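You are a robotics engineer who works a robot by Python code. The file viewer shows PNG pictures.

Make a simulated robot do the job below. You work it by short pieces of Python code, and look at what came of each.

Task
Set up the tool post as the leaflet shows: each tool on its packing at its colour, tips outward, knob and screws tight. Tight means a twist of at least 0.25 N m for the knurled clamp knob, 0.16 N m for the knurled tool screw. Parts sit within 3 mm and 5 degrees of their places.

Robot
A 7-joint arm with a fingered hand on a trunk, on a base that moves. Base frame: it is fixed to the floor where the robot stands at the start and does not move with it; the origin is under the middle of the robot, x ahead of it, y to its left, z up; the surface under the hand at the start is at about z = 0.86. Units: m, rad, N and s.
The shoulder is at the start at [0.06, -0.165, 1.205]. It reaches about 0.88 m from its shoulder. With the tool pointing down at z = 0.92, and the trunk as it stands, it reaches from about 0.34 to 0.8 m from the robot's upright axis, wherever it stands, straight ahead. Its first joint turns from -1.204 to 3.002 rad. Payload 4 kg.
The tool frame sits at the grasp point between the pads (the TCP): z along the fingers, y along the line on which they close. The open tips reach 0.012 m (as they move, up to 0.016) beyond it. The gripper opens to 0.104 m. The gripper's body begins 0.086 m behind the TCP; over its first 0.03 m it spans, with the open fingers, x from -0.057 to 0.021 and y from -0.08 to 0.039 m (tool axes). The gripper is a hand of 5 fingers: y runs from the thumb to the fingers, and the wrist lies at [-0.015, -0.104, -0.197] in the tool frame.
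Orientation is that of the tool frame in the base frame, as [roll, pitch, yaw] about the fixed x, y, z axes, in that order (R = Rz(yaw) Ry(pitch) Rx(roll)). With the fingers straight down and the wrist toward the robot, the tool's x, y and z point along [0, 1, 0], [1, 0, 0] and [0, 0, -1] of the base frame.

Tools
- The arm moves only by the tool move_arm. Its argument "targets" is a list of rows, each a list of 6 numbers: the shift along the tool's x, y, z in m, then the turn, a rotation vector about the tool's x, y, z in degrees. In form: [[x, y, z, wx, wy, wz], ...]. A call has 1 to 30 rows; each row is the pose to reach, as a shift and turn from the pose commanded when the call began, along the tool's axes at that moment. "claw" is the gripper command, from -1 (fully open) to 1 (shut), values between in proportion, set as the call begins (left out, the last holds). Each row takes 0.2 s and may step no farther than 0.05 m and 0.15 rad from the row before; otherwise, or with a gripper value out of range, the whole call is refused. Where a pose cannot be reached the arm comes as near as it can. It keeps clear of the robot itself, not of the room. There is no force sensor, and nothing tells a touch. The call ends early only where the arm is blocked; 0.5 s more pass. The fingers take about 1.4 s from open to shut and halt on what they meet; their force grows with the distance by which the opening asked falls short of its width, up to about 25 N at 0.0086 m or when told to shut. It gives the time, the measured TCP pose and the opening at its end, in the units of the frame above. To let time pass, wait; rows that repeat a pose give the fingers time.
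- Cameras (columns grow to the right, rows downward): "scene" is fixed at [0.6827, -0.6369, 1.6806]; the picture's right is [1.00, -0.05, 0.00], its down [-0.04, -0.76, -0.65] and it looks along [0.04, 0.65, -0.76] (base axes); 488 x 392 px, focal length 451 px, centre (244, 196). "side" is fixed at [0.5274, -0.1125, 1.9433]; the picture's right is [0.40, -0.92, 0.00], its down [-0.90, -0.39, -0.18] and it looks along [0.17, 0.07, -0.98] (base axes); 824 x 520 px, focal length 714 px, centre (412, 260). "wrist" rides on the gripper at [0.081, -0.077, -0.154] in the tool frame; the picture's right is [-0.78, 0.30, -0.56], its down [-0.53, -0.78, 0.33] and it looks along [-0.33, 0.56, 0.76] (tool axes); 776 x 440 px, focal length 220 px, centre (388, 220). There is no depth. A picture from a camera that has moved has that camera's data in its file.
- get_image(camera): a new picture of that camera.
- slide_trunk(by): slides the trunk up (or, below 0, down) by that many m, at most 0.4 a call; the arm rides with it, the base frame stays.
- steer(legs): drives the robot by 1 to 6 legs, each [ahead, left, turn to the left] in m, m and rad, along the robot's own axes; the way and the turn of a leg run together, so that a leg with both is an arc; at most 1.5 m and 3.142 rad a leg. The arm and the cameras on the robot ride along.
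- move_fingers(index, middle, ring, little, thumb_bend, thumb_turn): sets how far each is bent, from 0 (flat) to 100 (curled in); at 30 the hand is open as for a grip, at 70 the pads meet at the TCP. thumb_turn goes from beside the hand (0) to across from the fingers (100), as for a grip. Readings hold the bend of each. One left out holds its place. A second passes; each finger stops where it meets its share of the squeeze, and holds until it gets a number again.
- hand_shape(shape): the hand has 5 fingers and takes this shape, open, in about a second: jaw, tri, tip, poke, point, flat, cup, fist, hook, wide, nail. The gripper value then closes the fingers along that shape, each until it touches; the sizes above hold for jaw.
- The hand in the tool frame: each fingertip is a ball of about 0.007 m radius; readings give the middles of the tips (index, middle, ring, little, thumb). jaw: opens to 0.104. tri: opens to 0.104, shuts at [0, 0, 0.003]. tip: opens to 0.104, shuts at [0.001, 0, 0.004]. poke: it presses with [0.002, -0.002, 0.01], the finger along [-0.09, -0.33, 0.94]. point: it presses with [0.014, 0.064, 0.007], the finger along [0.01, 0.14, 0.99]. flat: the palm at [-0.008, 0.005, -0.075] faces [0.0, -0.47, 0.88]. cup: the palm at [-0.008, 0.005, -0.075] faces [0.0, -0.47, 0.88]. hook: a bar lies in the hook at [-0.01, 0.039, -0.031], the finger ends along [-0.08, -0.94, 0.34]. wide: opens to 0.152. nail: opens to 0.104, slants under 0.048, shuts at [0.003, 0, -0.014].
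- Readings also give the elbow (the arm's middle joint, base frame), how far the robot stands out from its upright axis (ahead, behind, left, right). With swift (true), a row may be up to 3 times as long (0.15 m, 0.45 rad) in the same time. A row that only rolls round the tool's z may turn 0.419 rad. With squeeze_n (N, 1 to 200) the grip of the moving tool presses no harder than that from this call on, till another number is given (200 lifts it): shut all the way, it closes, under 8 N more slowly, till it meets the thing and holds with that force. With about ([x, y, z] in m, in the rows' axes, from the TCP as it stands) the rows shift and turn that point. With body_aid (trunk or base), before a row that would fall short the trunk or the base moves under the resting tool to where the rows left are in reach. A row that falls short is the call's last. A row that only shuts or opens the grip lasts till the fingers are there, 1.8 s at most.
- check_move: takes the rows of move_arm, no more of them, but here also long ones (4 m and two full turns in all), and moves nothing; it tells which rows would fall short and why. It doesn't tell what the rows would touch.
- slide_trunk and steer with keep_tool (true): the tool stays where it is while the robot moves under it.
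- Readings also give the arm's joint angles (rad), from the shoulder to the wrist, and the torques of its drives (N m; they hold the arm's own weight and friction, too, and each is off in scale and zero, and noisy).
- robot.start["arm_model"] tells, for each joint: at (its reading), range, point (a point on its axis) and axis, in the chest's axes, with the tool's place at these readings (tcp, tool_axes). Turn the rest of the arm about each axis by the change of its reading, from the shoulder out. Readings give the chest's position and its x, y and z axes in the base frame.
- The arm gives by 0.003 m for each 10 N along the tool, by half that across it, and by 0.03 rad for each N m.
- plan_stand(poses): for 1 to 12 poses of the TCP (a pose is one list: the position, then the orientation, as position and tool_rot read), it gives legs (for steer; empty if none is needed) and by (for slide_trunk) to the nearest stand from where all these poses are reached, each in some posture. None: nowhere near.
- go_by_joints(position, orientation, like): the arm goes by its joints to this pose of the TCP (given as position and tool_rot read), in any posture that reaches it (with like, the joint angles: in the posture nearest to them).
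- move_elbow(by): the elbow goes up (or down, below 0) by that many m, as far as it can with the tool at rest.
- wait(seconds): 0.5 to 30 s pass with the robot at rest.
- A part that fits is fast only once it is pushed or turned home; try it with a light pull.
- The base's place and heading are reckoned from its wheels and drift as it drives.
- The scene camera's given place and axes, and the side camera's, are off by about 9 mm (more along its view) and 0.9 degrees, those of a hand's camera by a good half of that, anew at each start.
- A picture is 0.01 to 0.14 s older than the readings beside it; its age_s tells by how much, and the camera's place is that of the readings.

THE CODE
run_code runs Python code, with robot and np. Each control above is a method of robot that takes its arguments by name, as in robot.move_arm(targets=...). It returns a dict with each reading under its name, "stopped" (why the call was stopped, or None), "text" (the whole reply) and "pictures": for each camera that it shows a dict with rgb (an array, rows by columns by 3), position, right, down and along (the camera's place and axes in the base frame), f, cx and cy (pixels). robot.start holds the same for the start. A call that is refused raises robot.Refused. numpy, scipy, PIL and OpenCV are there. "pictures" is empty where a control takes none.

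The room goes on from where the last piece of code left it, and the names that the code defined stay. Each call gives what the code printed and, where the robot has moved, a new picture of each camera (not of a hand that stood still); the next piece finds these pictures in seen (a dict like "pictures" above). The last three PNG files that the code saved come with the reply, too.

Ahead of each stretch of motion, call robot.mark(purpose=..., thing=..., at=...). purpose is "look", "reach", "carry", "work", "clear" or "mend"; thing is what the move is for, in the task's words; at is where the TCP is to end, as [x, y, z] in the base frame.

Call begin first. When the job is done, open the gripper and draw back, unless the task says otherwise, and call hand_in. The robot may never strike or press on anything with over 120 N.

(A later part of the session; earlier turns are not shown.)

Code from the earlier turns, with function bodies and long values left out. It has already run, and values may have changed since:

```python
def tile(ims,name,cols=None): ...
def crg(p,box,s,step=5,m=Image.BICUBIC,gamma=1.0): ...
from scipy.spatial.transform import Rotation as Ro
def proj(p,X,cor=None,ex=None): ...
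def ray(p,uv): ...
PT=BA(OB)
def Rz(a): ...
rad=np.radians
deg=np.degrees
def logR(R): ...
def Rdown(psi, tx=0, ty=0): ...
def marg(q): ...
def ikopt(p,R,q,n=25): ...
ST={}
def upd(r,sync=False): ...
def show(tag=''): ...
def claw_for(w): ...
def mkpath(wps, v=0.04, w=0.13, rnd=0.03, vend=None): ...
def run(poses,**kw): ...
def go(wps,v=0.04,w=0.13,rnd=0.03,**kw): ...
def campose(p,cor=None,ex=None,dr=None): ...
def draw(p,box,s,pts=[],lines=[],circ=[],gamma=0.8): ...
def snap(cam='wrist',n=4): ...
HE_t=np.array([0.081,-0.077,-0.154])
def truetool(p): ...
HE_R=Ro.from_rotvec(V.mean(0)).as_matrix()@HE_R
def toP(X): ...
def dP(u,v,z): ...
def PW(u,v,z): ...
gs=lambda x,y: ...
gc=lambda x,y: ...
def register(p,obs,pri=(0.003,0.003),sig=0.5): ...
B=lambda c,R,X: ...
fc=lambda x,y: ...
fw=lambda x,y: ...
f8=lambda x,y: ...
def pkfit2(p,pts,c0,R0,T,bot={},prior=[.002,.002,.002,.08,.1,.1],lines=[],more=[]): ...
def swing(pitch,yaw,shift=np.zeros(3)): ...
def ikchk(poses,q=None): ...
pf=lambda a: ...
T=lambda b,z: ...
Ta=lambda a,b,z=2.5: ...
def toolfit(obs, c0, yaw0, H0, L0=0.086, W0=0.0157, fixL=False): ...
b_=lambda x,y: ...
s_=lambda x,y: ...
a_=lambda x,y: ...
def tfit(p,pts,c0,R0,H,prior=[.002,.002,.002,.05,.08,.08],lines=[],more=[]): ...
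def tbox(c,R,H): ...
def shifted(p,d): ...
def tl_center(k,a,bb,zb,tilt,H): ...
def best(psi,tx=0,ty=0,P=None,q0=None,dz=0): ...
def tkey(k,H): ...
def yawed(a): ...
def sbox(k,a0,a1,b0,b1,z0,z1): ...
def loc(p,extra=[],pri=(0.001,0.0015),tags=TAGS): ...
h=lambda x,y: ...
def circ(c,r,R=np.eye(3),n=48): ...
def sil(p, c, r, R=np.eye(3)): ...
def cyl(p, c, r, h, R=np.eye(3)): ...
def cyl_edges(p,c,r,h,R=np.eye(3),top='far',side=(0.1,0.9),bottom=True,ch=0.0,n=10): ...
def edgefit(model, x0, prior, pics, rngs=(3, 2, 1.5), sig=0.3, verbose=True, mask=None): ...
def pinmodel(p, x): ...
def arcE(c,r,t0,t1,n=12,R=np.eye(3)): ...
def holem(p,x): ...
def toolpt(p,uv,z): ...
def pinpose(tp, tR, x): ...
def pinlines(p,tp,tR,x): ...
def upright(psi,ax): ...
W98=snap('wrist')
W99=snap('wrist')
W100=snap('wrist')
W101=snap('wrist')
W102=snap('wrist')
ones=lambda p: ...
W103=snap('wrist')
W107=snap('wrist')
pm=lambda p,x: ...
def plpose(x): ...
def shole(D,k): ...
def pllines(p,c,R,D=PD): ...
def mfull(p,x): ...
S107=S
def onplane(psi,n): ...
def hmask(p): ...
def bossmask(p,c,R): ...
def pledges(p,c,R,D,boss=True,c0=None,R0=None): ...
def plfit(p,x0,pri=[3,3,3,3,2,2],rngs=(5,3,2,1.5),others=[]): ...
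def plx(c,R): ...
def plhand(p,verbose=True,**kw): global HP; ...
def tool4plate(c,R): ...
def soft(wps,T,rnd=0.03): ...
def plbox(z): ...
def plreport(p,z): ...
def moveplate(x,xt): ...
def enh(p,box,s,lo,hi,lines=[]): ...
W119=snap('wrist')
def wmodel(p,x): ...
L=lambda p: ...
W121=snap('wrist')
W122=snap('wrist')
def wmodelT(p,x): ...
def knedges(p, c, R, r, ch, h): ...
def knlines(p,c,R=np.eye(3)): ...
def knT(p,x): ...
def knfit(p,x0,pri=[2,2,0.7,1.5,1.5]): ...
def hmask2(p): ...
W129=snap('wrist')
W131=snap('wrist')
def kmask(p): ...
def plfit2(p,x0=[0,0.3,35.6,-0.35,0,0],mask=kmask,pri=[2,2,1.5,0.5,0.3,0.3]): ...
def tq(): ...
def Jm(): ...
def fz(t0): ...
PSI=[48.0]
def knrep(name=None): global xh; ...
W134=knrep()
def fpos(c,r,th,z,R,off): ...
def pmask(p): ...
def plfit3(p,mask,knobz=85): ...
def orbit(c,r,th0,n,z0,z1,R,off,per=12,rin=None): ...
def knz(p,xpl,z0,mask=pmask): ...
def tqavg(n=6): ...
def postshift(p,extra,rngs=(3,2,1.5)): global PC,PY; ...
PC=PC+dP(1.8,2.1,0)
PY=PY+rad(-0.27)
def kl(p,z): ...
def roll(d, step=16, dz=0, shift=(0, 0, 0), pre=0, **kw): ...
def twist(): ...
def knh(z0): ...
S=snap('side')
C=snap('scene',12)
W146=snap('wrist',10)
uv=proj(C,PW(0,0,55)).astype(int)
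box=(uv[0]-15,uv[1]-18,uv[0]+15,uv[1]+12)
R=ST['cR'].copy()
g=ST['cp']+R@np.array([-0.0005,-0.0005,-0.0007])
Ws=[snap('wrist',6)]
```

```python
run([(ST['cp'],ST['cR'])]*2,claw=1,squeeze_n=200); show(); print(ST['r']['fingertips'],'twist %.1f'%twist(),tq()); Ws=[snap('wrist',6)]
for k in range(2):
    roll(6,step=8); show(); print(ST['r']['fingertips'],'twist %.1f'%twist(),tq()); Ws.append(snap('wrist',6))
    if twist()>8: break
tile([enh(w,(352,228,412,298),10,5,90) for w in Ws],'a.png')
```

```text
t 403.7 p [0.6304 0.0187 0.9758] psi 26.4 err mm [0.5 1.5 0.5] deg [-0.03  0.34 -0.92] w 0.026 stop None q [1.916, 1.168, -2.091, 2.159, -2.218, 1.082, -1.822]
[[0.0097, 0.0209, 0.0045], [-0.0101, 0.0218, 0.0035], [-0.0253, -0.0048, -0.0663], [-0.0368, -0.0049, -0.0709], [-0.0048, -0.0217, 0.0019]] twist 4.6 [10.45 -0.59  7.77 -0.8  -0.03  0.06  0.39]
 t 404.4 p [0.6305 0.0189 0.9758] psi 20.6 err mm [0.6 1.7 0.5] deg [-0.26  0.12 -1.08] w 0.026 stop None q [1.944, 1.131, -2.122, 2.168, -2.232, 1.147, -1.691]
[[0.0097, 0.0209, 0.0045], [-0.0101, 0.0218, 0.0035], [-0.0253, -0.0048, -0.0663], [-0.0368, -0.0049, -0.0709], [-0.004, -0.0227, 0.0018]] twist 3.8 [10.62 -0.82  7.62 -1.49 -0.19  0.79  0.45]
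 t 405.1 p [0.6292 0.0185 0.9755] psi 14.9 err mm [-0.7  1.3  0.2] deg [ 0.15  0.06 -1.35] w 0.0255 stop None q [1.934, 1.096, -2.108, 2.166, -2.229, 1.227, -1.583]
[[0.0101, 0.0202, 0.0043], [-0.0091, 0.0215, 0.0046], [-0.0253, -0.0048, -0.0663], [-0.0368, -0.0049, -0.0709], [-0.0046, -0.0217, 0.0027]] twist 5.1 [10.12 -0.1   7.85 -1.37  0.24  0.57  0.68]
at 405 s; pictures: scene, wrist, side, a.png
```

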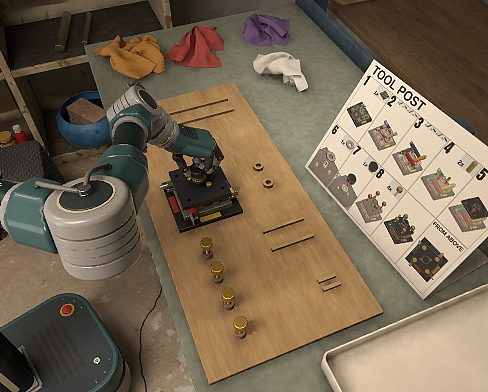

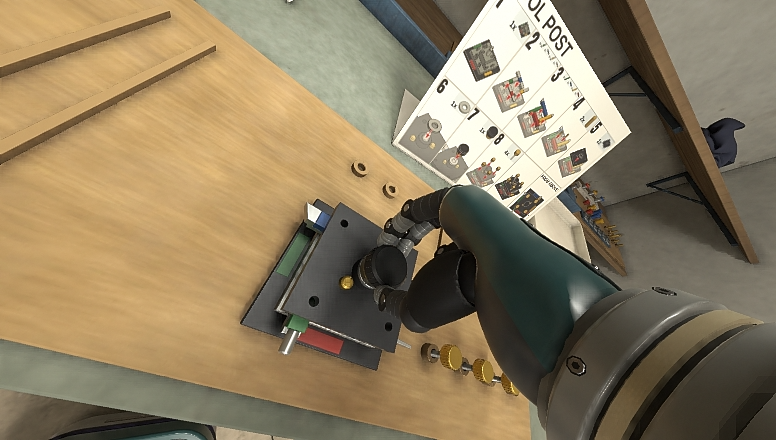

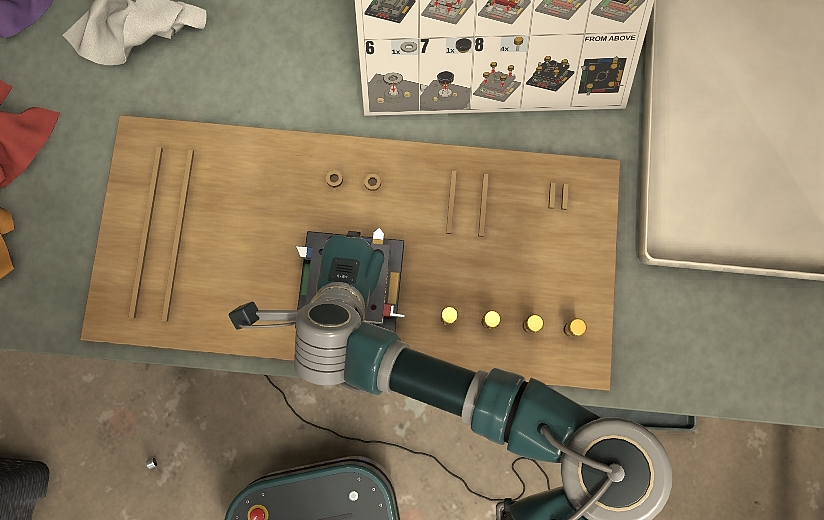

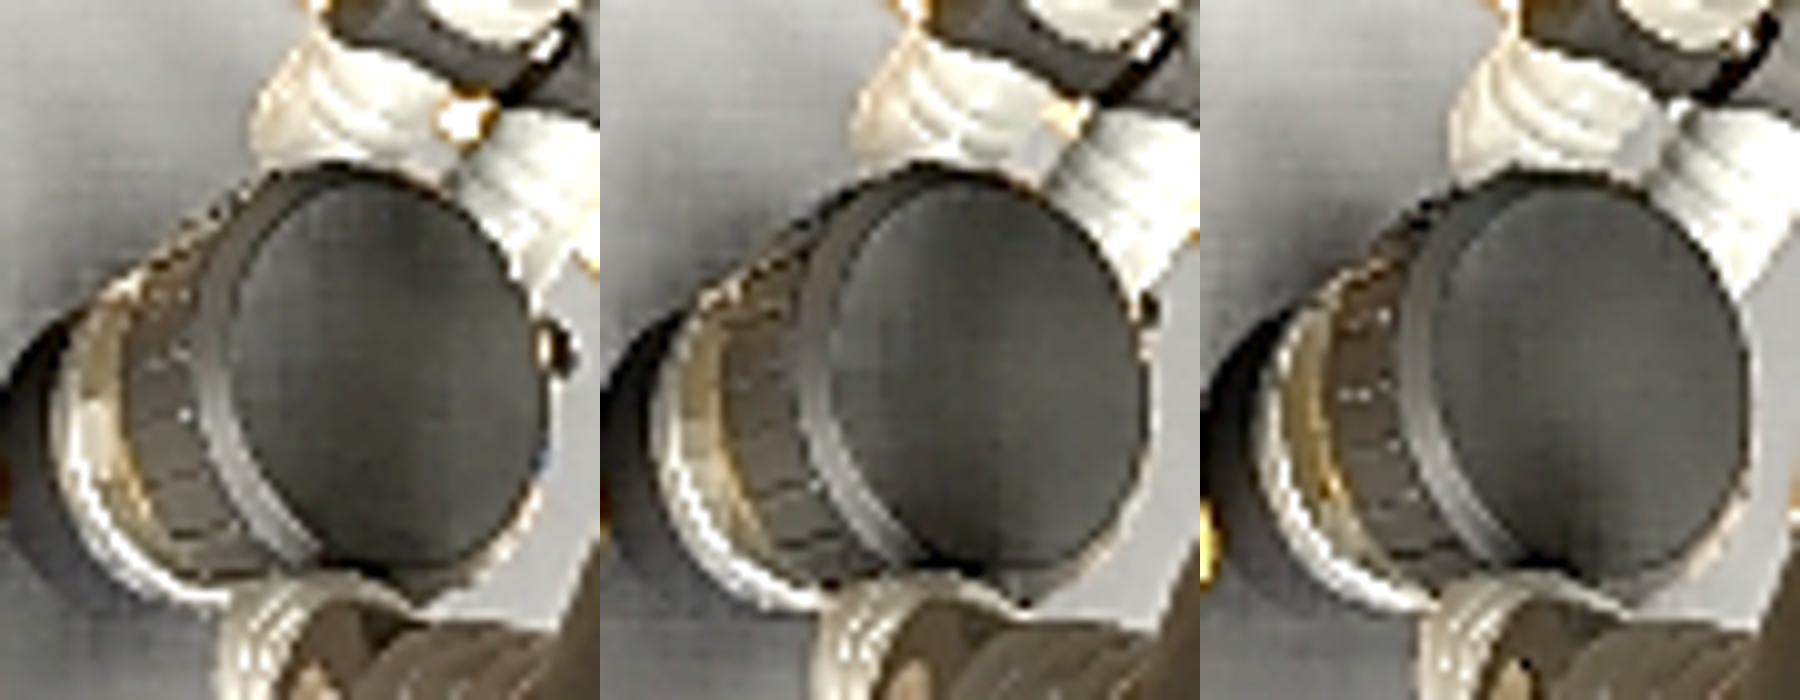

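```python
p0=ST['cp'].copy(); R=ST['cR'].copy()
robot.mark(purpose='clear',thing='clamp knob',at=list(map(float,p0+[0,0,0.026])))
run([(p0,R)],claw=claw_for(0.05),squeeze_n=15); go([(p0+[0,0,0.026],R)],v=0.014); show()
W147=knh(81); S=snap('side'); C=snap('scene'); a=postshift(S,plbox(36)); a=postshift(C,plbox(36))
r=ST['r']; Rc=np.array(r['chest axes']).T; pc=np.array(r['chest position']); q0=np.array(r['joint angles']); mid=np.array([0,0,0.0038])
def campix(P,R,X):
    t=P+R@HE_t; Y=(X-t)@(R@HE_R); d=X-t; return np.round([388+220*Y[0]/Y[2],220+220*Y[1]/Y[2],deg(np.arctan2(-d[2],np.hypot(d[0],d[1]))),np.linalg.norm(d)*1000])
for k in (1,2,3,4):
    P=PT['sc%d'%k]+[0,0,0.015]; q=q0.copy(); print(k,P)
    for psi in (-20,0,15,30,45,60):
        ok,m,q_=best(psi,P=P,q0=q); q=q_ if ok else q; print('  ',psi,ok,m,q_,campix(P,Rdown(psi),PW(0,0,54)))
```

```text
t 407.8 p [0.63   0.0168 1.0025] psi 13.4 err mm [ 0.1 -0.4  1.2] deg [ 0.15 -0.06  0.08] w 0.0504 stop None q [1.981, 1.101, -2.073, 2.169, -2.155, 1.281, -1.609]
  n [70] med 0.11 x [-0.09 -1.37 36.47 -0.24 -0.11 -0.02] sd [0.22 0.14 0.46 0.13 0.25 0.24]
  n [36] med 0.24 x [ 0.98 -1.69 79.69] sd [0.22 0.1  0.41]
  knob top rel 78.81
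  knob in tool [ 0.4  1.9 23.8]
108 [ 0.43 -0.33 -0.09] med 0.4173982236605073
120 [ 0.32 -0.46 -0.08] med 0.17635619425720453
1 [ 0.6386 -0.1373  0.9378]
   -20 True 0.29 [ 1.6   1.44 -1.84  2.23 -2.36  1.51 -1.33] [106. 223.  65. 154.]
   0 True 0.27 [ 1.48  1.57 -1.73  2.25 -2.38  1.24 -1.69] [176. 135.  54. 172.]
   15 True 0.29 [ 1.4   1.64 -1.65  2.22 -2.31  1.03 -2.  ] [233. 103.  47. 191.]
   30 True 0.34 [ 1.29  1.68 -1.54  2.17 -2.14  0.83 -2.36] [285.  91.  42. 211.]
   45 True 0.18 [ 1.03  1.7  -1.3   2.09 -1.85  0.68 -2.82] [330.  93.  37. 231.]
   60 False 0.0 [-0.38  2.16 -0.3   2.06 -1.52  0.05 -3.  ] [368. 103.  34. 250.]
2 [ 0.6562 -0.196   0.9386]
   -20 True 0.33 [ 1.49  1.61 -1.72  2.19 -2.36  1.39 -1.49] [-256.  235.   51.  180.]
   0 True 0.33 [ 1.37  1.71 -1.62  2.18 -2.33  1.09 -1.85] [-16.  66.  45. 200.]
   15 True 0.37 [ 1.26  1.77 -1.53  2.14 -2.2   0.87 -2.18] [119.  27.  40. 221.]
   30 True 0.44 [ 0.6   1.85 -1.    2.08 -1.96  0.55 -2.5 ] [218.  22.  35. 244.]
   45 False 0.0 [ 0.28  1.92 -0.79  2.02 -1.57  0.35 -3.  ] [291.  34.  32. 268.]
   60 True 0.27 [-0.37  2.3  -0.6   1.89 -2.43 -0.4  -2.08] [347.  54.  29. 290.]
3 [ 0.6743 -0.2549  0.9387]
   -20 True 0.41 [ 1.36  1.74 -1.61  2.1  -2.33  1.23 -1.64] [-1881.   287.    40.   221.]
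   0 True 0.43 [ 1.21  1.82 -1.5   2.08 -2.24  0.92 -2.01] [-396.  -72.   36.  240.]
   15 True 0.49 [ 0.87  1.88 -1.26  2.03 -2.05  0.64 -2.32] [-46. -83.  33. 261.]
   30 True 0.14 [ 0.53  1.94 -1.04  1.95 -1.62  0.39 -2.86] [138. -60.  29. 286.]
   45 False 0.0 [ 0.03  2.02 -0.71  1.98 -1.55  0.15 -3.  ] [251. -27.  27. 312.]
   60 True 0.28 [-0.39  2.28 -0.72  1.74 -2.44 -0.58 -2.11] [328.   7.  25. 337.]
4 [ 0.6916 -0.3136  0.9398]
   -20 True 0.52 [ 1.19  1.83 -1.48  1.99 -2.26  1.06 -1.77] [4500.   86.   32.  270.]
   0 True 0.56 [ 0.98  1.9  -1.36  1.95 -2.1   0.72 -2.15] [-1421.  -442.    29.   288.]
   15 True 0.51 [ 0.27  2.05 -0.96  1.88 -1.75  0.24 -2.47] [-291. -246.   27.  310.]
   30 False 0.0 [ 0.61  1.95 -1.14  1.87 -1.53  0.38 -3.  ] [  48. -153.   25.  335.]
   45 True 0.32 [-0.32  2.24 -0.84  1.68 -2.37 -0.52 -2.01] [212. -87.  23. 361.]
   60 True 0.31 [-0.45  2.26 -0.8   1.56 -2.43 -0.76 -2.13] [310. -35.  21. 388.]
at 408 s; pictures: scene, wrist, side
```

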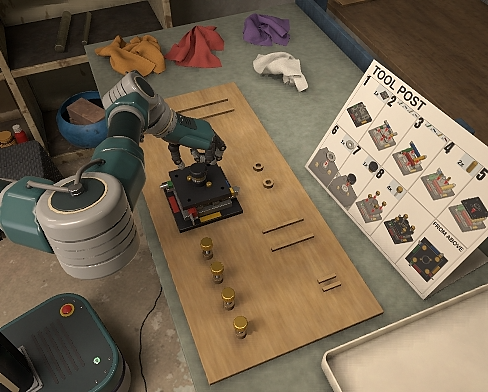

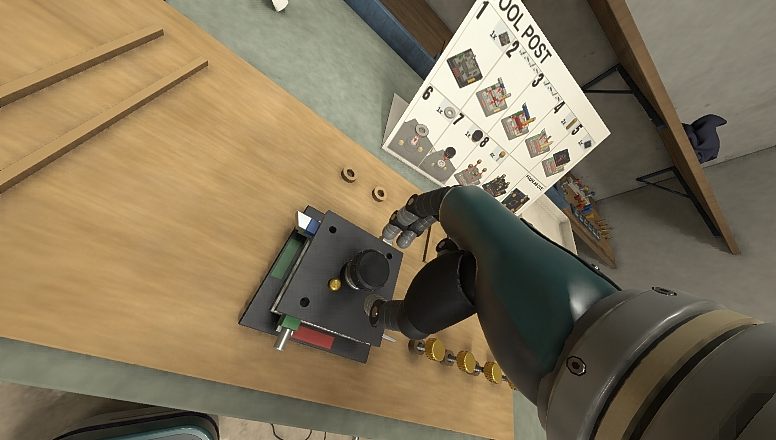

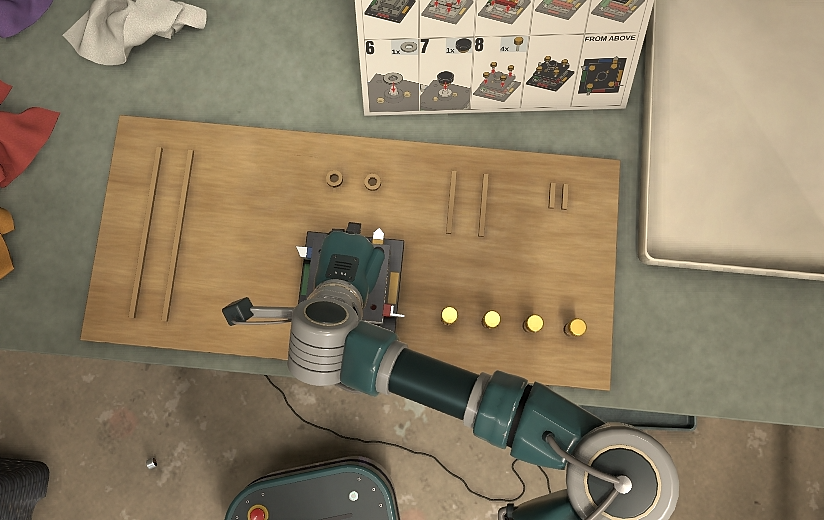

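```python
PC=PC+dP(0.35,-0.4,0); PY=PY+rad(-0.05); KC=PC[:2].copy()
def scedges(p,c,R,r=12.5,h=12,ch=1.2,rs=4.0,L=(16,36),shank=True):
    z=R[:,2]; t=R.T@(campose(p)[0]-c); a0=np.arctan2(t[1],t[0])
    A=[arcE(c-z*ch/1000,(r-0.2)/1000,a0+1.9,a0+2*np.pi-1.9,12,R),arcE(c-z*h/1000,r/1000,a0-1.2,a0+1.2,12,R)]
    (e1,e2),_,_=sil(p,c,r/1000,R)
    for e in (e1,e2): A.append((np.array([c+e*r/1000-z*s/1000 for s in np.linspace(ch+1,h-1,4)]),np.array([z]*4)))
    if shank:
        (e1,e2),_,_=sil(p,c,rs/1000,R)
        for e in (e1,e2): A.append((np.array([c+e*rs/1000-z*s/1000 for s in np.linspace(*L,5)]),np.array([z]*5)))
    return np.concatenate([a[0] for a in A]),np.concatenate([a[1] for a in A])
SC={}
for k,pics in ((1,[W98,W99,W100,W101,W107,W134,W119,W131,S107]),(2,[W98,W99,W100,W101,W134,W119,S107]),(3,[W101,W134,S107,C]),(4,[W134,S107,C])):
    x=edgefit(lambda p,x:scedges(p,x[:3]/1000,np.eye(3),x[3],x[4],shank=False),[*(PT['sc%d'%k]*1000),12.5,11],[2,2,2,1,3],pics,rngs=(4,3,2,1.5),mask=ones); SC[k]=x[:3]/1000; print(toP(SC[k]))
def sclines(p,c,R=np.eye(3),r=12.6,h=11.5,L=50):
    z=R[:,2]; return cyl(p,c-z*0.0012,r/1000,(h-1.2)/1000,R)+cyl(p,c-z*h/1000,0.004,(L-h)/1000,R)[1:]
ims=[]
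for p,k in ((W100,1),(W100,2),(W101,3),(W119,1),(W131,1),(W134,1)):
    uv=proj(p,SC[k]-[0,0,0.02]).astype(int); ims.append(draw(p,(uv[0]-42,uv[1]-42,uv[0]+42,uv[1]+42),7,lines=sclines(p,SC[k]),gamma=0.7))
tile(ims,'a.png',3)
```

```text
n [32, 32, 32, 32, 32, 32, 32, 23, 32] med 0.33 x [ 638.91 -136.99  923.17   12.46   12.89] sd [0.07 0.11 0.2  0.08 0.28]
[ -35.5817 -150.7932   25.0389]
  n [32, 32, 32, 32, 32, 20, 25] med 0.28 x [ 656.85 -194.97  923.69   12.56   12.72] sd [0.07 0.17 0.21 0.06 0.22]
[ -34.9029 -211.4832   25.5639]
  n [32, 32, 26, 28] med 0.37 x [ 673.91 -254.35  924.78   11.77   14.87] sd [0.12 0.23 0.29 0.13 0.47]
[ -35.465  -273.263    26.6494]
  n [32, 29, 27] med 0.24 x [ 691.54 -313.65  925.29   11.53   15.72] sd [0.18 0.24 0.33 0.18 0.57]
[ -35.4549 -335.1241   27.1565]
at 408 s; pictures: a.png
```

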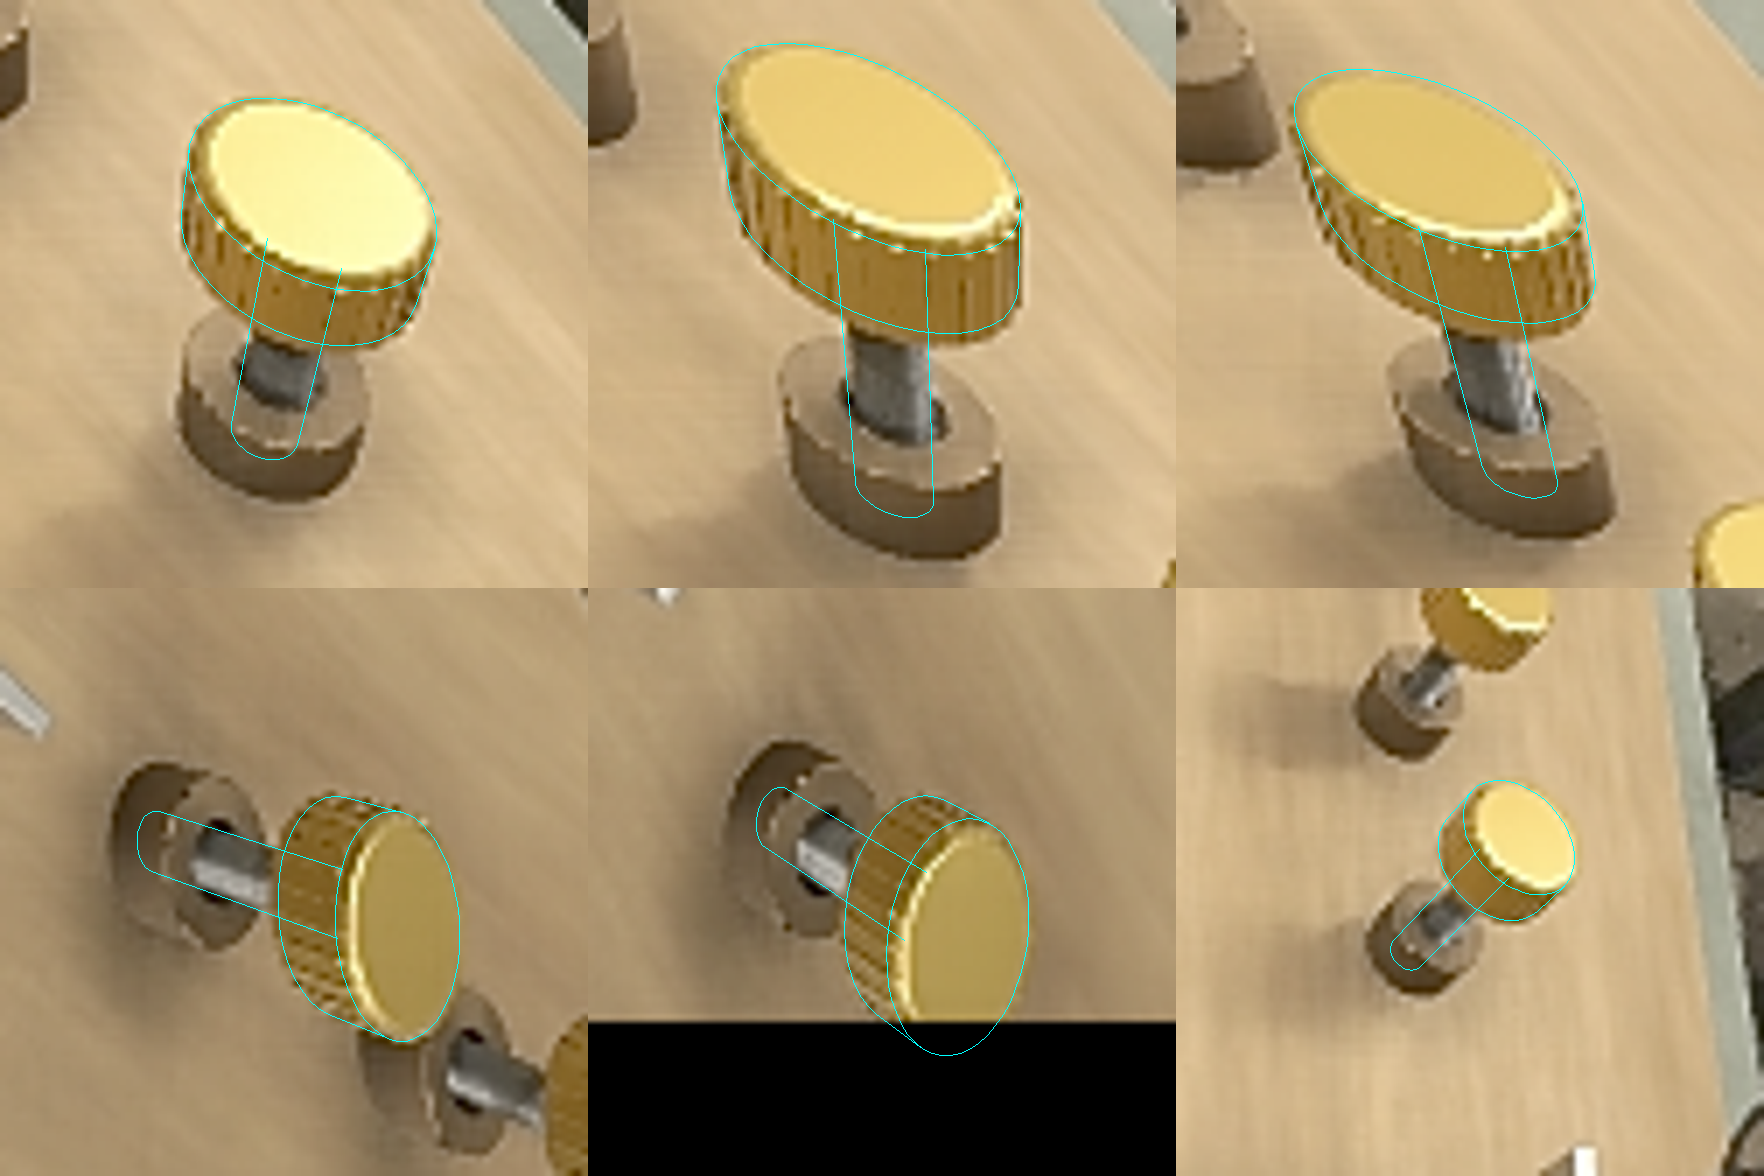

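```python
cd=np.array([0.081,-0.077,0]); cd/=np.linalg.norm(cd)
def leanR(psi,a): return Rdown(psi)@Ro.from_rotvec(rad(a)*np.cross(cd,[0,0,1.])).as_matrix()
for psi in (15,25,35):
  for a in (20,28,35):
    R=leanR(psi,a); P=SC[1]+[0,0,0.030]; q,ok=ikopt(Rc.T@(P-pc),Rc.T@R,q0,n=30); print(psi,a,ok,round(marg(q),2),np.round(q,2),campix(P,R,PW(0,0,54)),np.round(toP(P+R@HE_t)),np.round(P+R@[-0.015,-0.104,-0.197],3))
```

```text
15 20 True 0.08 [ 1.62  1.57 -1.98  2.38 -2.79  1.28 -1.8 ] [244.  87.  37. 181.] [-141.  -34.  162.] [ 0.488 -0.145  1.118]
15 28 False 0.0 [ 2.15  1.45 -2.57  2.39 -2.86  1.4  -1.71] [255.  74.  29. 174.] [-150.  -24.  139.] [ 0.47  -0.134  1.099]
15 35 False 0.0 [ 2.09  1.27 -2.57  2.39 -2.86  1.55 -1.59] [267.  63.  22. 169.] [-156.  -17.  117.] [ 0.455 -0.125  1.08 ]
25 20 True 0.08 [ 1.68  1.67 -2.03  2.37 -2.78  1.07 -1.98] [276.  88.  33. 200.] [-160.  -54.  162.] [ 0.492 -0.171  1.118]
25 28 False 0.0 [ 2.25  1.73 -2.57  2.4  -2.86  1.15 -2.09] [283.  79.  26. 196.] [-170.  -46.  139.] [ 0.472 -0.163  1.099]
25 35 False 0.0 [ 2.3   1.75 -2.57  2.41 -2.86  1.18 -2.17] [291.  73.  19. 192.] [-177.  -40.  117.] [ 0.456 -0.157  1.08 ]
35 20 True 0.16 [ 1.75  1.76 -2.08  2.34 -2.7   0.86 -2.22] [303.  93.  29. 219.] [-175.  -77.  162.] [ 0.5   -0.196  1.118]
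35 28 False 0.0 [ 2.28  1.92 -2.57  2.39 -2.86  0.93 -2.37] [307.  89.  23. 217.] [-187.  -71.  139.] [ 0.479 -0.192  1.099]
35 35 False 0.0 [ 2.36  2.11 -2.57  2.41 -2.86  0.88 -2.61] [312.  86.  17. 215.] [-194.  -66.  117.] [ 0.462 -0.189  1.08 ]
at 408 s; pictures: none, as the robot has not moved
```

```python
for k in (2,3):
 for psi in (22,30,38):
  for a in (10,16,22):
    R=leanR(psi,a); P=SC[k]+[0,0,0.028]; q=q0.copy()
    for s in np.linspace(0.2,1,5): q,ok=ikopt(Rc.T@(ST['cp']+(P-ST['cp'])*s-pc),Rc.T@ST['cR']@Ro.from_rotvec(s*logR(ST['cR'].T@R)).as_matrix(),q,n=4)
    print(k,psi,a,ok,round(marg(q),2),np.round(q,2),campix(P,R,PW(0,0,54)))
```

```text
2 22 10 True 0.29 [ 1.64  1.82 -1.88  2.22 -2.4   0.89 -2.27] [172.  14.  36. 226.]
2 22 16 True 0.24 [ 1.67  1.82 -1.95  2.28 -2.6   0.92 -2.17] [174.  -4.  32. 220.]
2 22 22 True 0.07 [ 1.69  1.82 -2.04  2.32 -2.8   0.96 -2.08] [180. -23.  28. 214.]
2 30 10 True 0.32 [ 1.59  1.84 -1.83  2.19 -2.28  0.77 -2.48] [221.  22.  33. 242.]
2 30 16 True 0.27 [ 1.65  1.87 -1.93  2.24 -2.5   0.77 -2.37] [224.  10.  29. 237.]
2 30 22 True 0.15 [ 1.74  1.89 -2.06  2.29 -2.71  0.79 -2.28] [229.  -1.  26. 233.]
2 38 10 True 0.29 [ 1.47  1.86 -1.73  2.15 -2.11  0.64 -2.71] [261.  33.  31. 257.]
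2 38 16 True 0.31 [ 1.51  1.88 -1.81  2.2  -2.36  0.61 -2.57] [264.  26.  27. 254.]
2 38 22 True 0.27 [ 1.7   1.93 -2.01  2.25 -2.58  0.62 -2.49] [267.  20.  24. 252.]
3 22 10 True 0.4 [ 1.51  1.92 -1.76  2.11 -2.25  0.73 -2.47] [  49. -102.   30.  266.]
3 22 16 True 0.34 [ 1.62  1.94 -1.88  2.17 -2.46  0.75 -2.38] [  42. -144.   27.  258.]
3 22 22 True 0.2 [ 1.75  1.98 -2.03  2.22 -2.67  0.79 -2.32] [  40. -189.   24.  251.]
3 30 10 True 0.29 [ 1.4   1.93 -1.68  2.07 -2.08  0.61 -2.71] [142. -70.  28. 282.]
3 30 16 True 0.39 [ 1.4   1.95 -1.72  2.13 -2.34  0.56 -2.53] [142. -93.  25. 277.]
3 30 22 True 0.32 [ 1.67  2.   -1.96  2.18 -2.54  0.61 -2.5 ] [ 146. -117.   22.  272.]
3 38 10 True 0.03 [ 1.04  1.94 -1.43  2.02 -1.82  0.41 -2.97] [208. -41.  26. 299.]
3 38 16 True 0.21 [ 1.23  1.96 -1.61  2.08 -2.12  0.4  -2.8 ] [211. -54.  24. 295.]
3 38 22 True 0.39 [ 1.32  1.98 -1.73  2.12 -2.46  0.37 -2.56] [215. -66.  20. 292.]
at 408 s; pictures: none, as the robot has not moved
```

```python
R13=leanR(39,20); P=SC[2]+[0,0,0.029]
wps=[(PW(-10,-70,104),leanR(22,6)),(P+dP(5,30,25),leanR(36,17)),(P,R13)]
path=mkpath(wps,v=0.035,w=0.13,rnd=0.02); ikchk(path); print(np.round([toP(p) for p,R in path]))
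robot.mark(purpose='reach',thing='first tool screw',at=list(map(float,SC[2]-[0,0,0.003])))
run(path,claw=claw_for(0.04)); PSI[0]=39; show()
W148=snap('wrist',10); S=snap('side'); C=snap('scene',8)
uv=proj(W148,PW(0,0,50)).astype(int); print(uv)
draw(W148,(uv[0]-45,max(0,uv[1]-40),uv[0]+45,max(0,uv[1]-40)+75),14,gamma=0.55).save('a.png')
```

```text
ik [(True, np.float64(0.32)), (True, np.float64(0.28)), (True, np.float64(0.25)), (True, np.float64(0.22)), (True, np.float64(0.22)), (True, np.float64(0.23)), (True, np.float64(0.26)), (True, np.float64(0.29))] (True, np.float64(0.29)) [ 1.63  1.91 -1.94  2.23 -2.47  0.6  -2.56]
[[  -3.  -19.  103.]
 [  -7.  -51.  104.]
 [ -12.  -82.  101.]
 [ -18. -113.   95.]
 [ -23. -144.   88.]
 [ -29. -174.   80.]
 [ -33. -201.   64.]
 [ -35. -211.   55.]]
 t 409.8 p [ 0.6549 -0.1952  0.9527] psi 40.8 err mm [-1.9 -0.2  0. ] deg [-0.27  0.19  0.07] w 0.0391 stop None q [1.848, 1.957, -2.096, 2.243, -2.435, 0.658, -2.656]
[270  37]
at 410 s; pictures: scene, wrist, side, a.png
```

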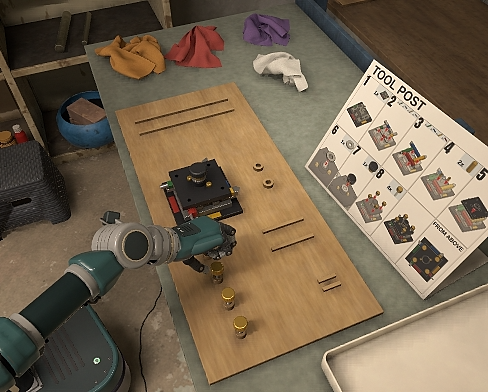

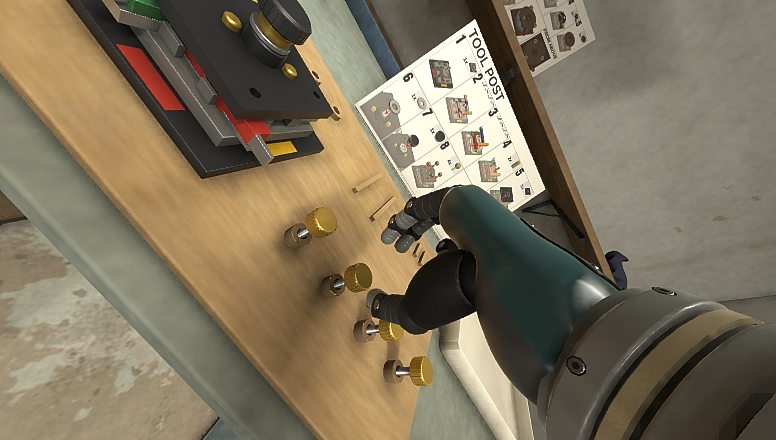

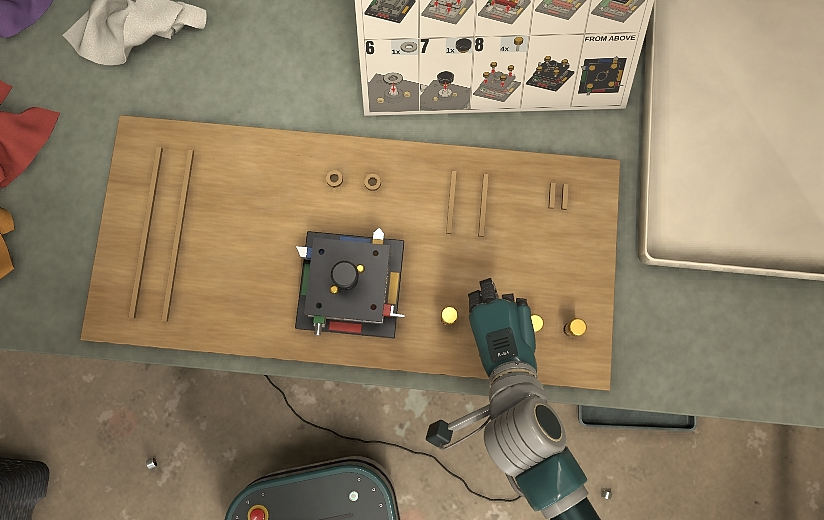

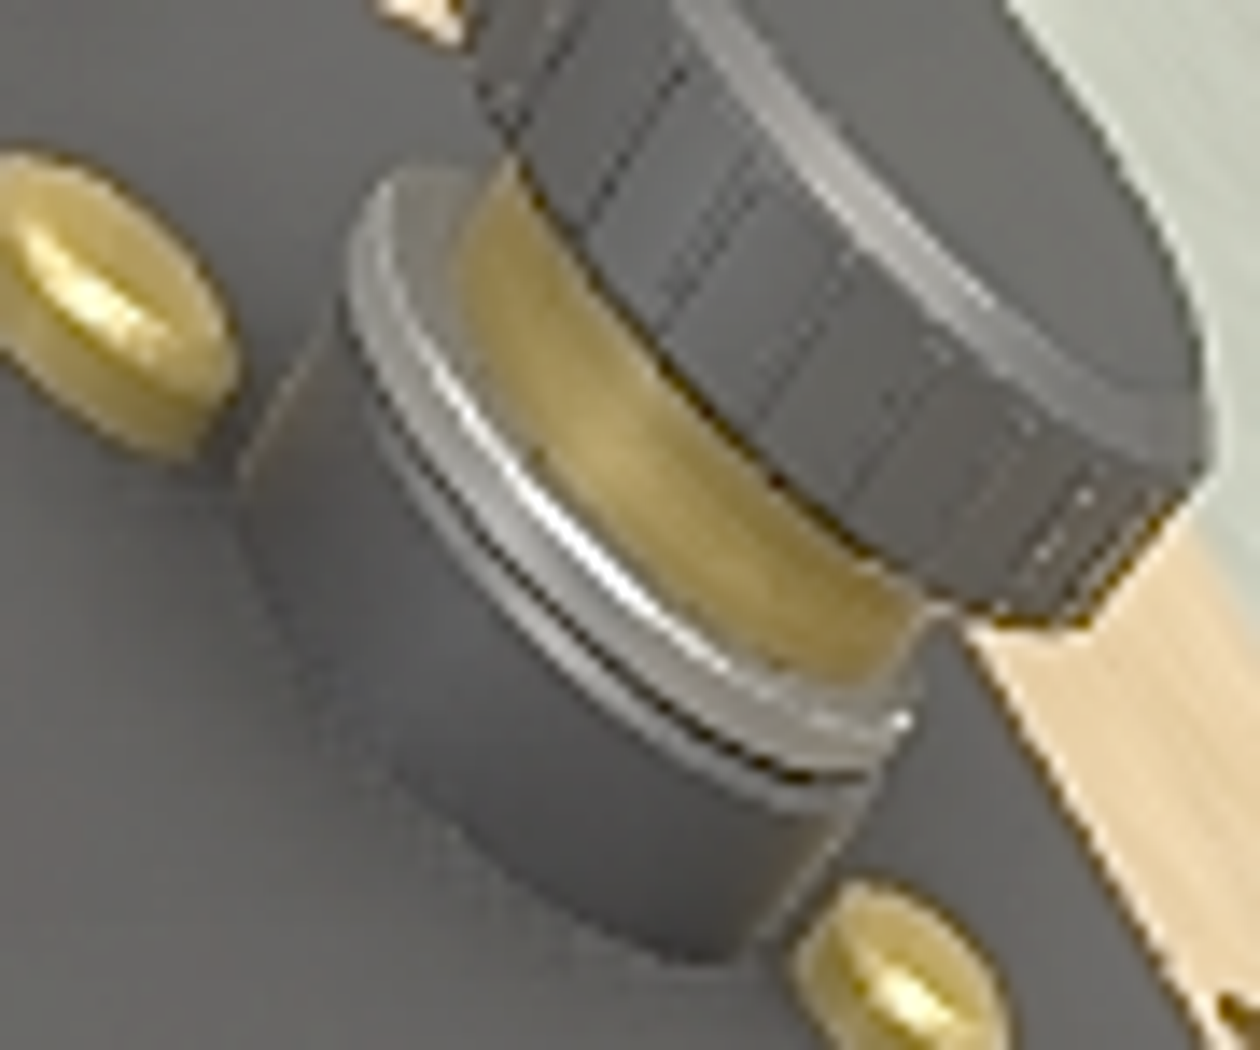

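```python
tp,tR=loc(W148,plbox(36)); xpl=plfit3(W148,hmask,80); c,R=plpose(xpl)
def front(p,cxy,r,uv):
    t,d=ray(p,uv); o=t[:2]-cxy[:2]; a=d[:2]@d[:2]; b=2*o@d[:2]; cc=o@o-r*r; s=(-b-np.sqrt(b*b-4*a*cc))/(2*a); return (t+d*s)[2]
box=(225,0,315,75); f=lambda x,y:(225+x/14,y/14)
for name,r,pt in [('boss bottom',0.0158,(440,815)),('boss top edge',0.0158,(545,650)),('washer bottom',0.0158,(565,612)),('washer top edge',0.0156,(590,550)),('brass low edge',0.0125,(610,530)),('knurl low edge',0.019,(720,425)),('knurl top edge',0.019,(850,245)),('top face edge',0.0165,(905,235))]:
    print(name,round((front(W148,c,r,f(*pt))-c[2])*1000+35.6,1))
L=[circ(c+[0,0,(z-35.6)/1000],r/1000) for z,r in [(35.6,15.8),(49.3,15.8),(52.5,15.8),(52.5,12.5),(65.5,19),(77,19)]]
draw(W148,box,14,lines=L,gamma=0.55).save('a.png')
x=edgefit(lambda p,x:knedges(p,PW(*x[:3]),np.eye(3),x[3],2.0,x[4]),[0,0,80,19,13.2],[1,1,3,0.5,1],[W148,S,C],rngs=(3,2,1.5),mask=ones)
```

```text
locate n 91 med 0.2 ex [-0.4 -1.7  0.1 -0.   0.2 -6.7]
true [ 0.6558 -0.1935  0.9535] psi 41.08 true-cmd mm [-1.1  1.5  0.8] deg [-0.1  -0.11 -0.28]
  n [68] med 0.12 x [-0.52  0.25 35.21 -0.02 -0.62 -0.05] sd [0.53 0.33 0.42 0.17 0.21 0.16]
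boss bottom 36.2
boss top edge 48.7
washer bottom 51.2
washer top edge 54.9
brass low edge 55.0
knurl low edge 67.1
knurl top edge 79.0
top face edge 80.5
  n [25, 35, 35] med 0.41 x [-0.61 -1.23 82.62 17.51 16.55] sd [0.27 0.19 0.25 0.18 0.35]
at 410 s; pictures: a.png
```

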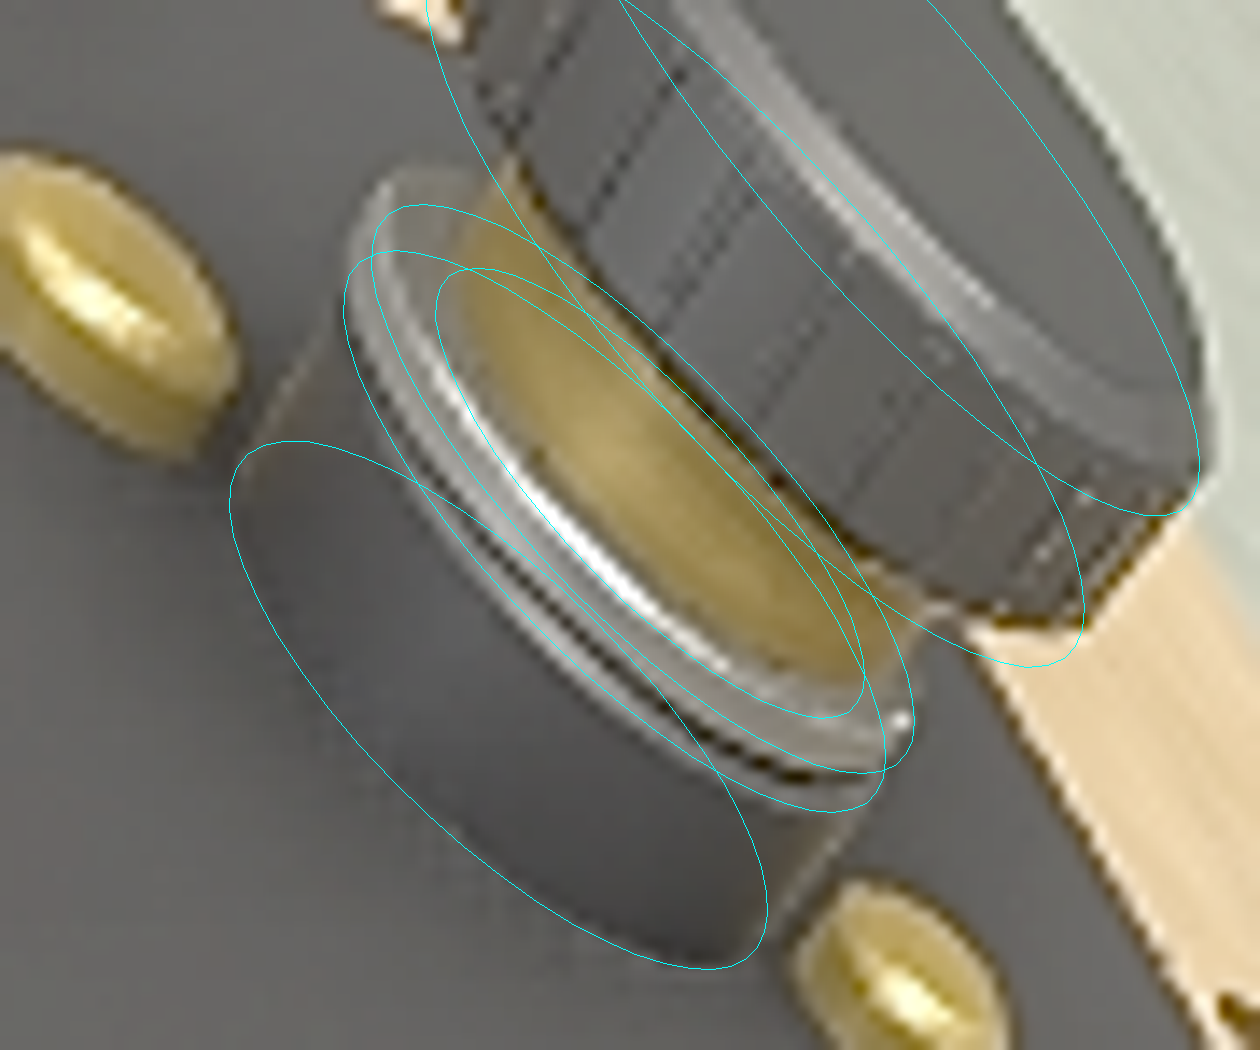

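```python
print(ST['r']['fingertips'])
uv=proj(C,ST['p']).astype(int)
tile([crg(W148,(355,180,485,340),6,step=10,gamma=0.55),crg(C,(uv[0]-50,uv[1]-45,uv[0]+30,uv[1]+35),12,step=5,gamma=0.55)],'a.png')
uv=proj(S,ST['p']).astype(int); crg(S,(uv[0]-50,uv[1]-50,uv[0]+50,uv[1]+70),8,step=5,gamma=0.55).save('b.png')
```

```text
[[0.0075, 0.0263, 0.0038], [-0.0086, 0.0278, 0.0037], [-0.025, -0.0072, -0.056], [-0.0359, -0.0077, -0.0623], [0.0003, -0.0287, 0.003]]
at 410 s; pictures: a.png, b.png
```

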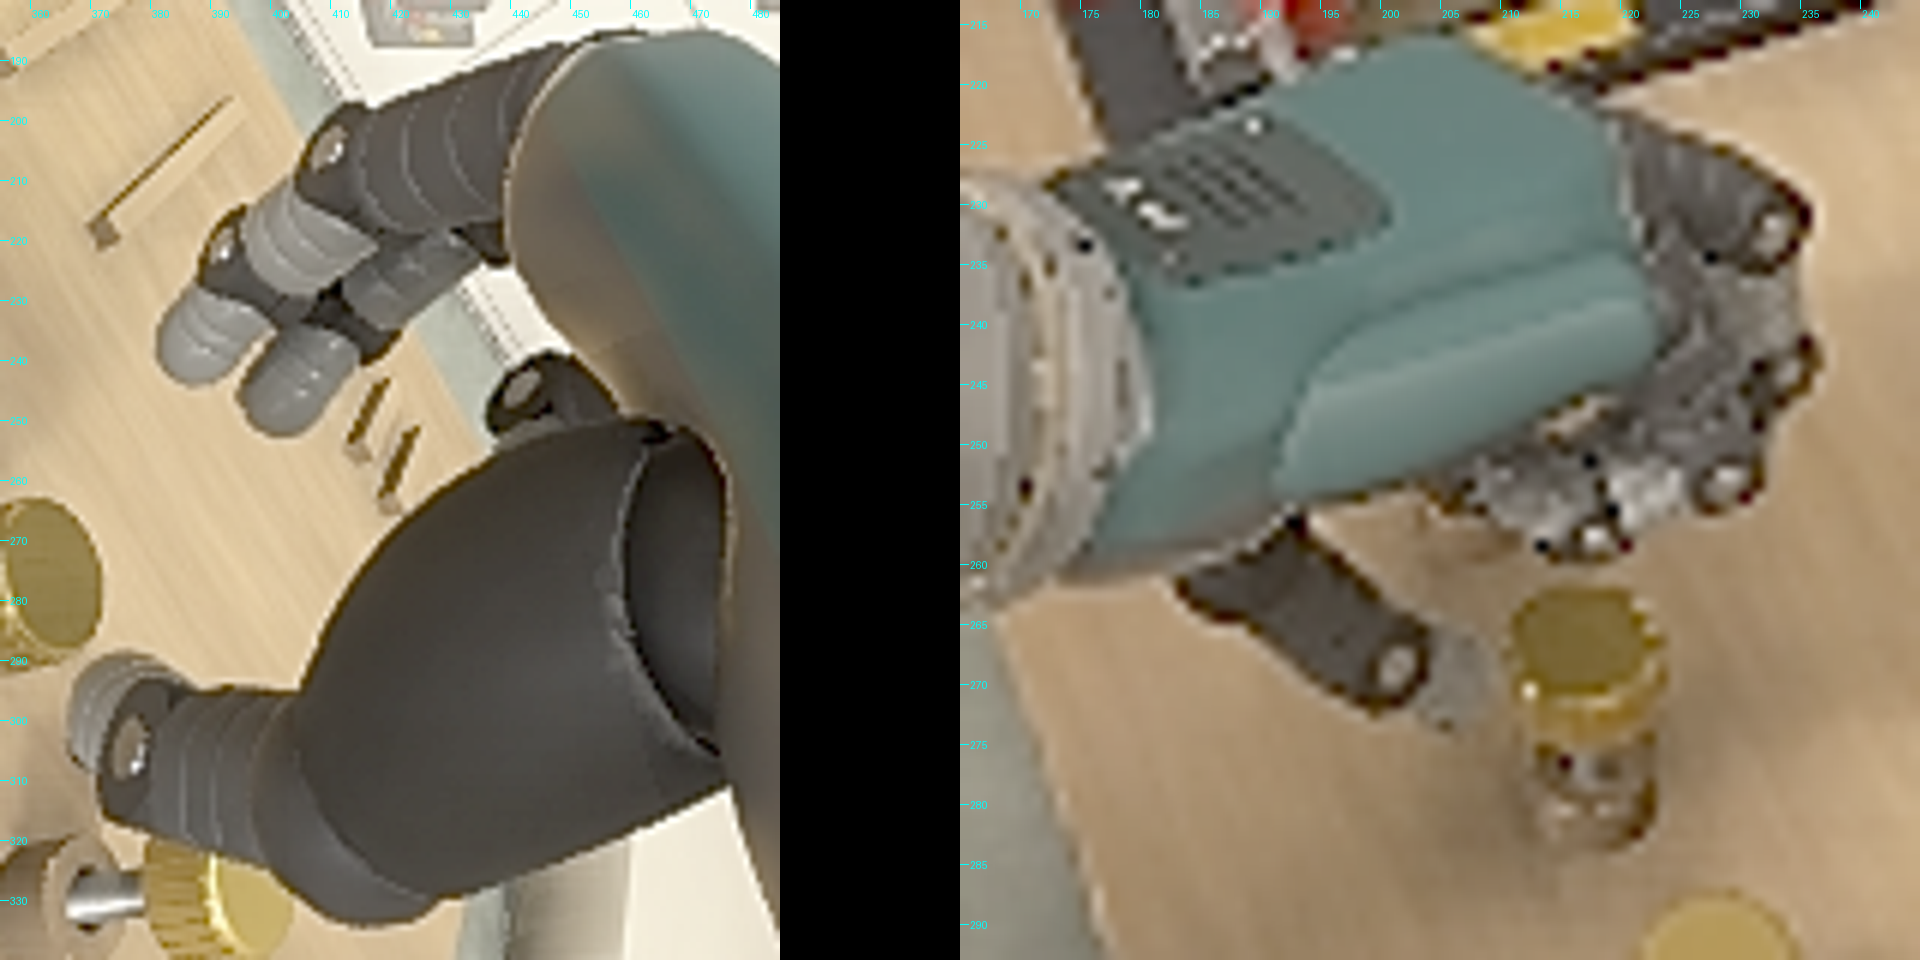

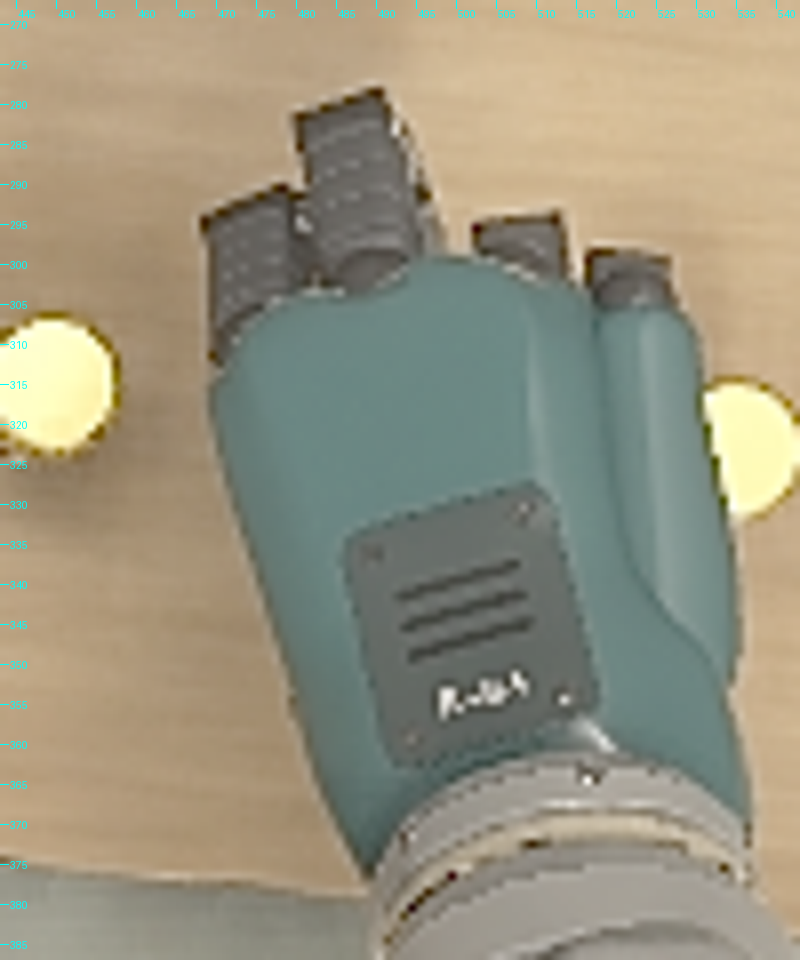

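```python
tp,tR=truetool(W148)
def ont(p,uv,x):
    t,d=ray(p,uv); t=tR.T@(t-tp); d=d@tR; return np.round((t+d*(x/1000-t[0])/d[0])*1000,1)
print('thumb IP',ont(W148,(376.5,304.3),9.5),ont(C,(201.7,268.3),-9.5))
print('thumb MCP',ont(W148,(413,315),0),ont(C,(188,260),0))
print('index DIP',ont(W148,(392.5,221),17),'PIP',ont(W148,(409.5,204.5),20))
print('middle PIP',ont(C,(233,232),-18),'DIP',ont(C,(234,243.5),-16.5))
print('ring PIP',ont(W148,(441,245),-20),'little PIP',ont(C,(228.7,253),-53),'DIP',ont(C,(218,257.5),-49))
ims=[]
for p in (W103,W102,W129): ims.append(crg(p,(355,190,440,330),7,step=10,gamma=0.55)); print(np.round(p['tips'][[0,4]]*1000,1))
tile(ims,'a.png')
```

```text
thumb IP [  9.5 -37.4 -18.9] [ -9.5 -34.8 -18.6]
thumb MCP [  0.  -40.9 -47.6] [  0.  -42.7 -50.5]
index DIP [ 17.   32.7 -12.6] PIP [ 20.   36.7 -37.7]
middle PIP [-18.   50.2 -34.8] DIP [-16.5  40.   -8.1]
ring PIP [-20.   23.  -36.8] little PIP [-53.   11.7 -45.7] DIP [-49.   -7.3 -53.7]
[[ 8.6  7.2  3.7]
 [ 0.4 -8.5  3.3]]
[[  7.9  20.7   3.9]
 [ -0.5 -22.2   2.9]]
[[  8.8  21.6   3.9]
 [ -0.4 -23.9   3.5]]
at 410 s; pictures: a.png
```

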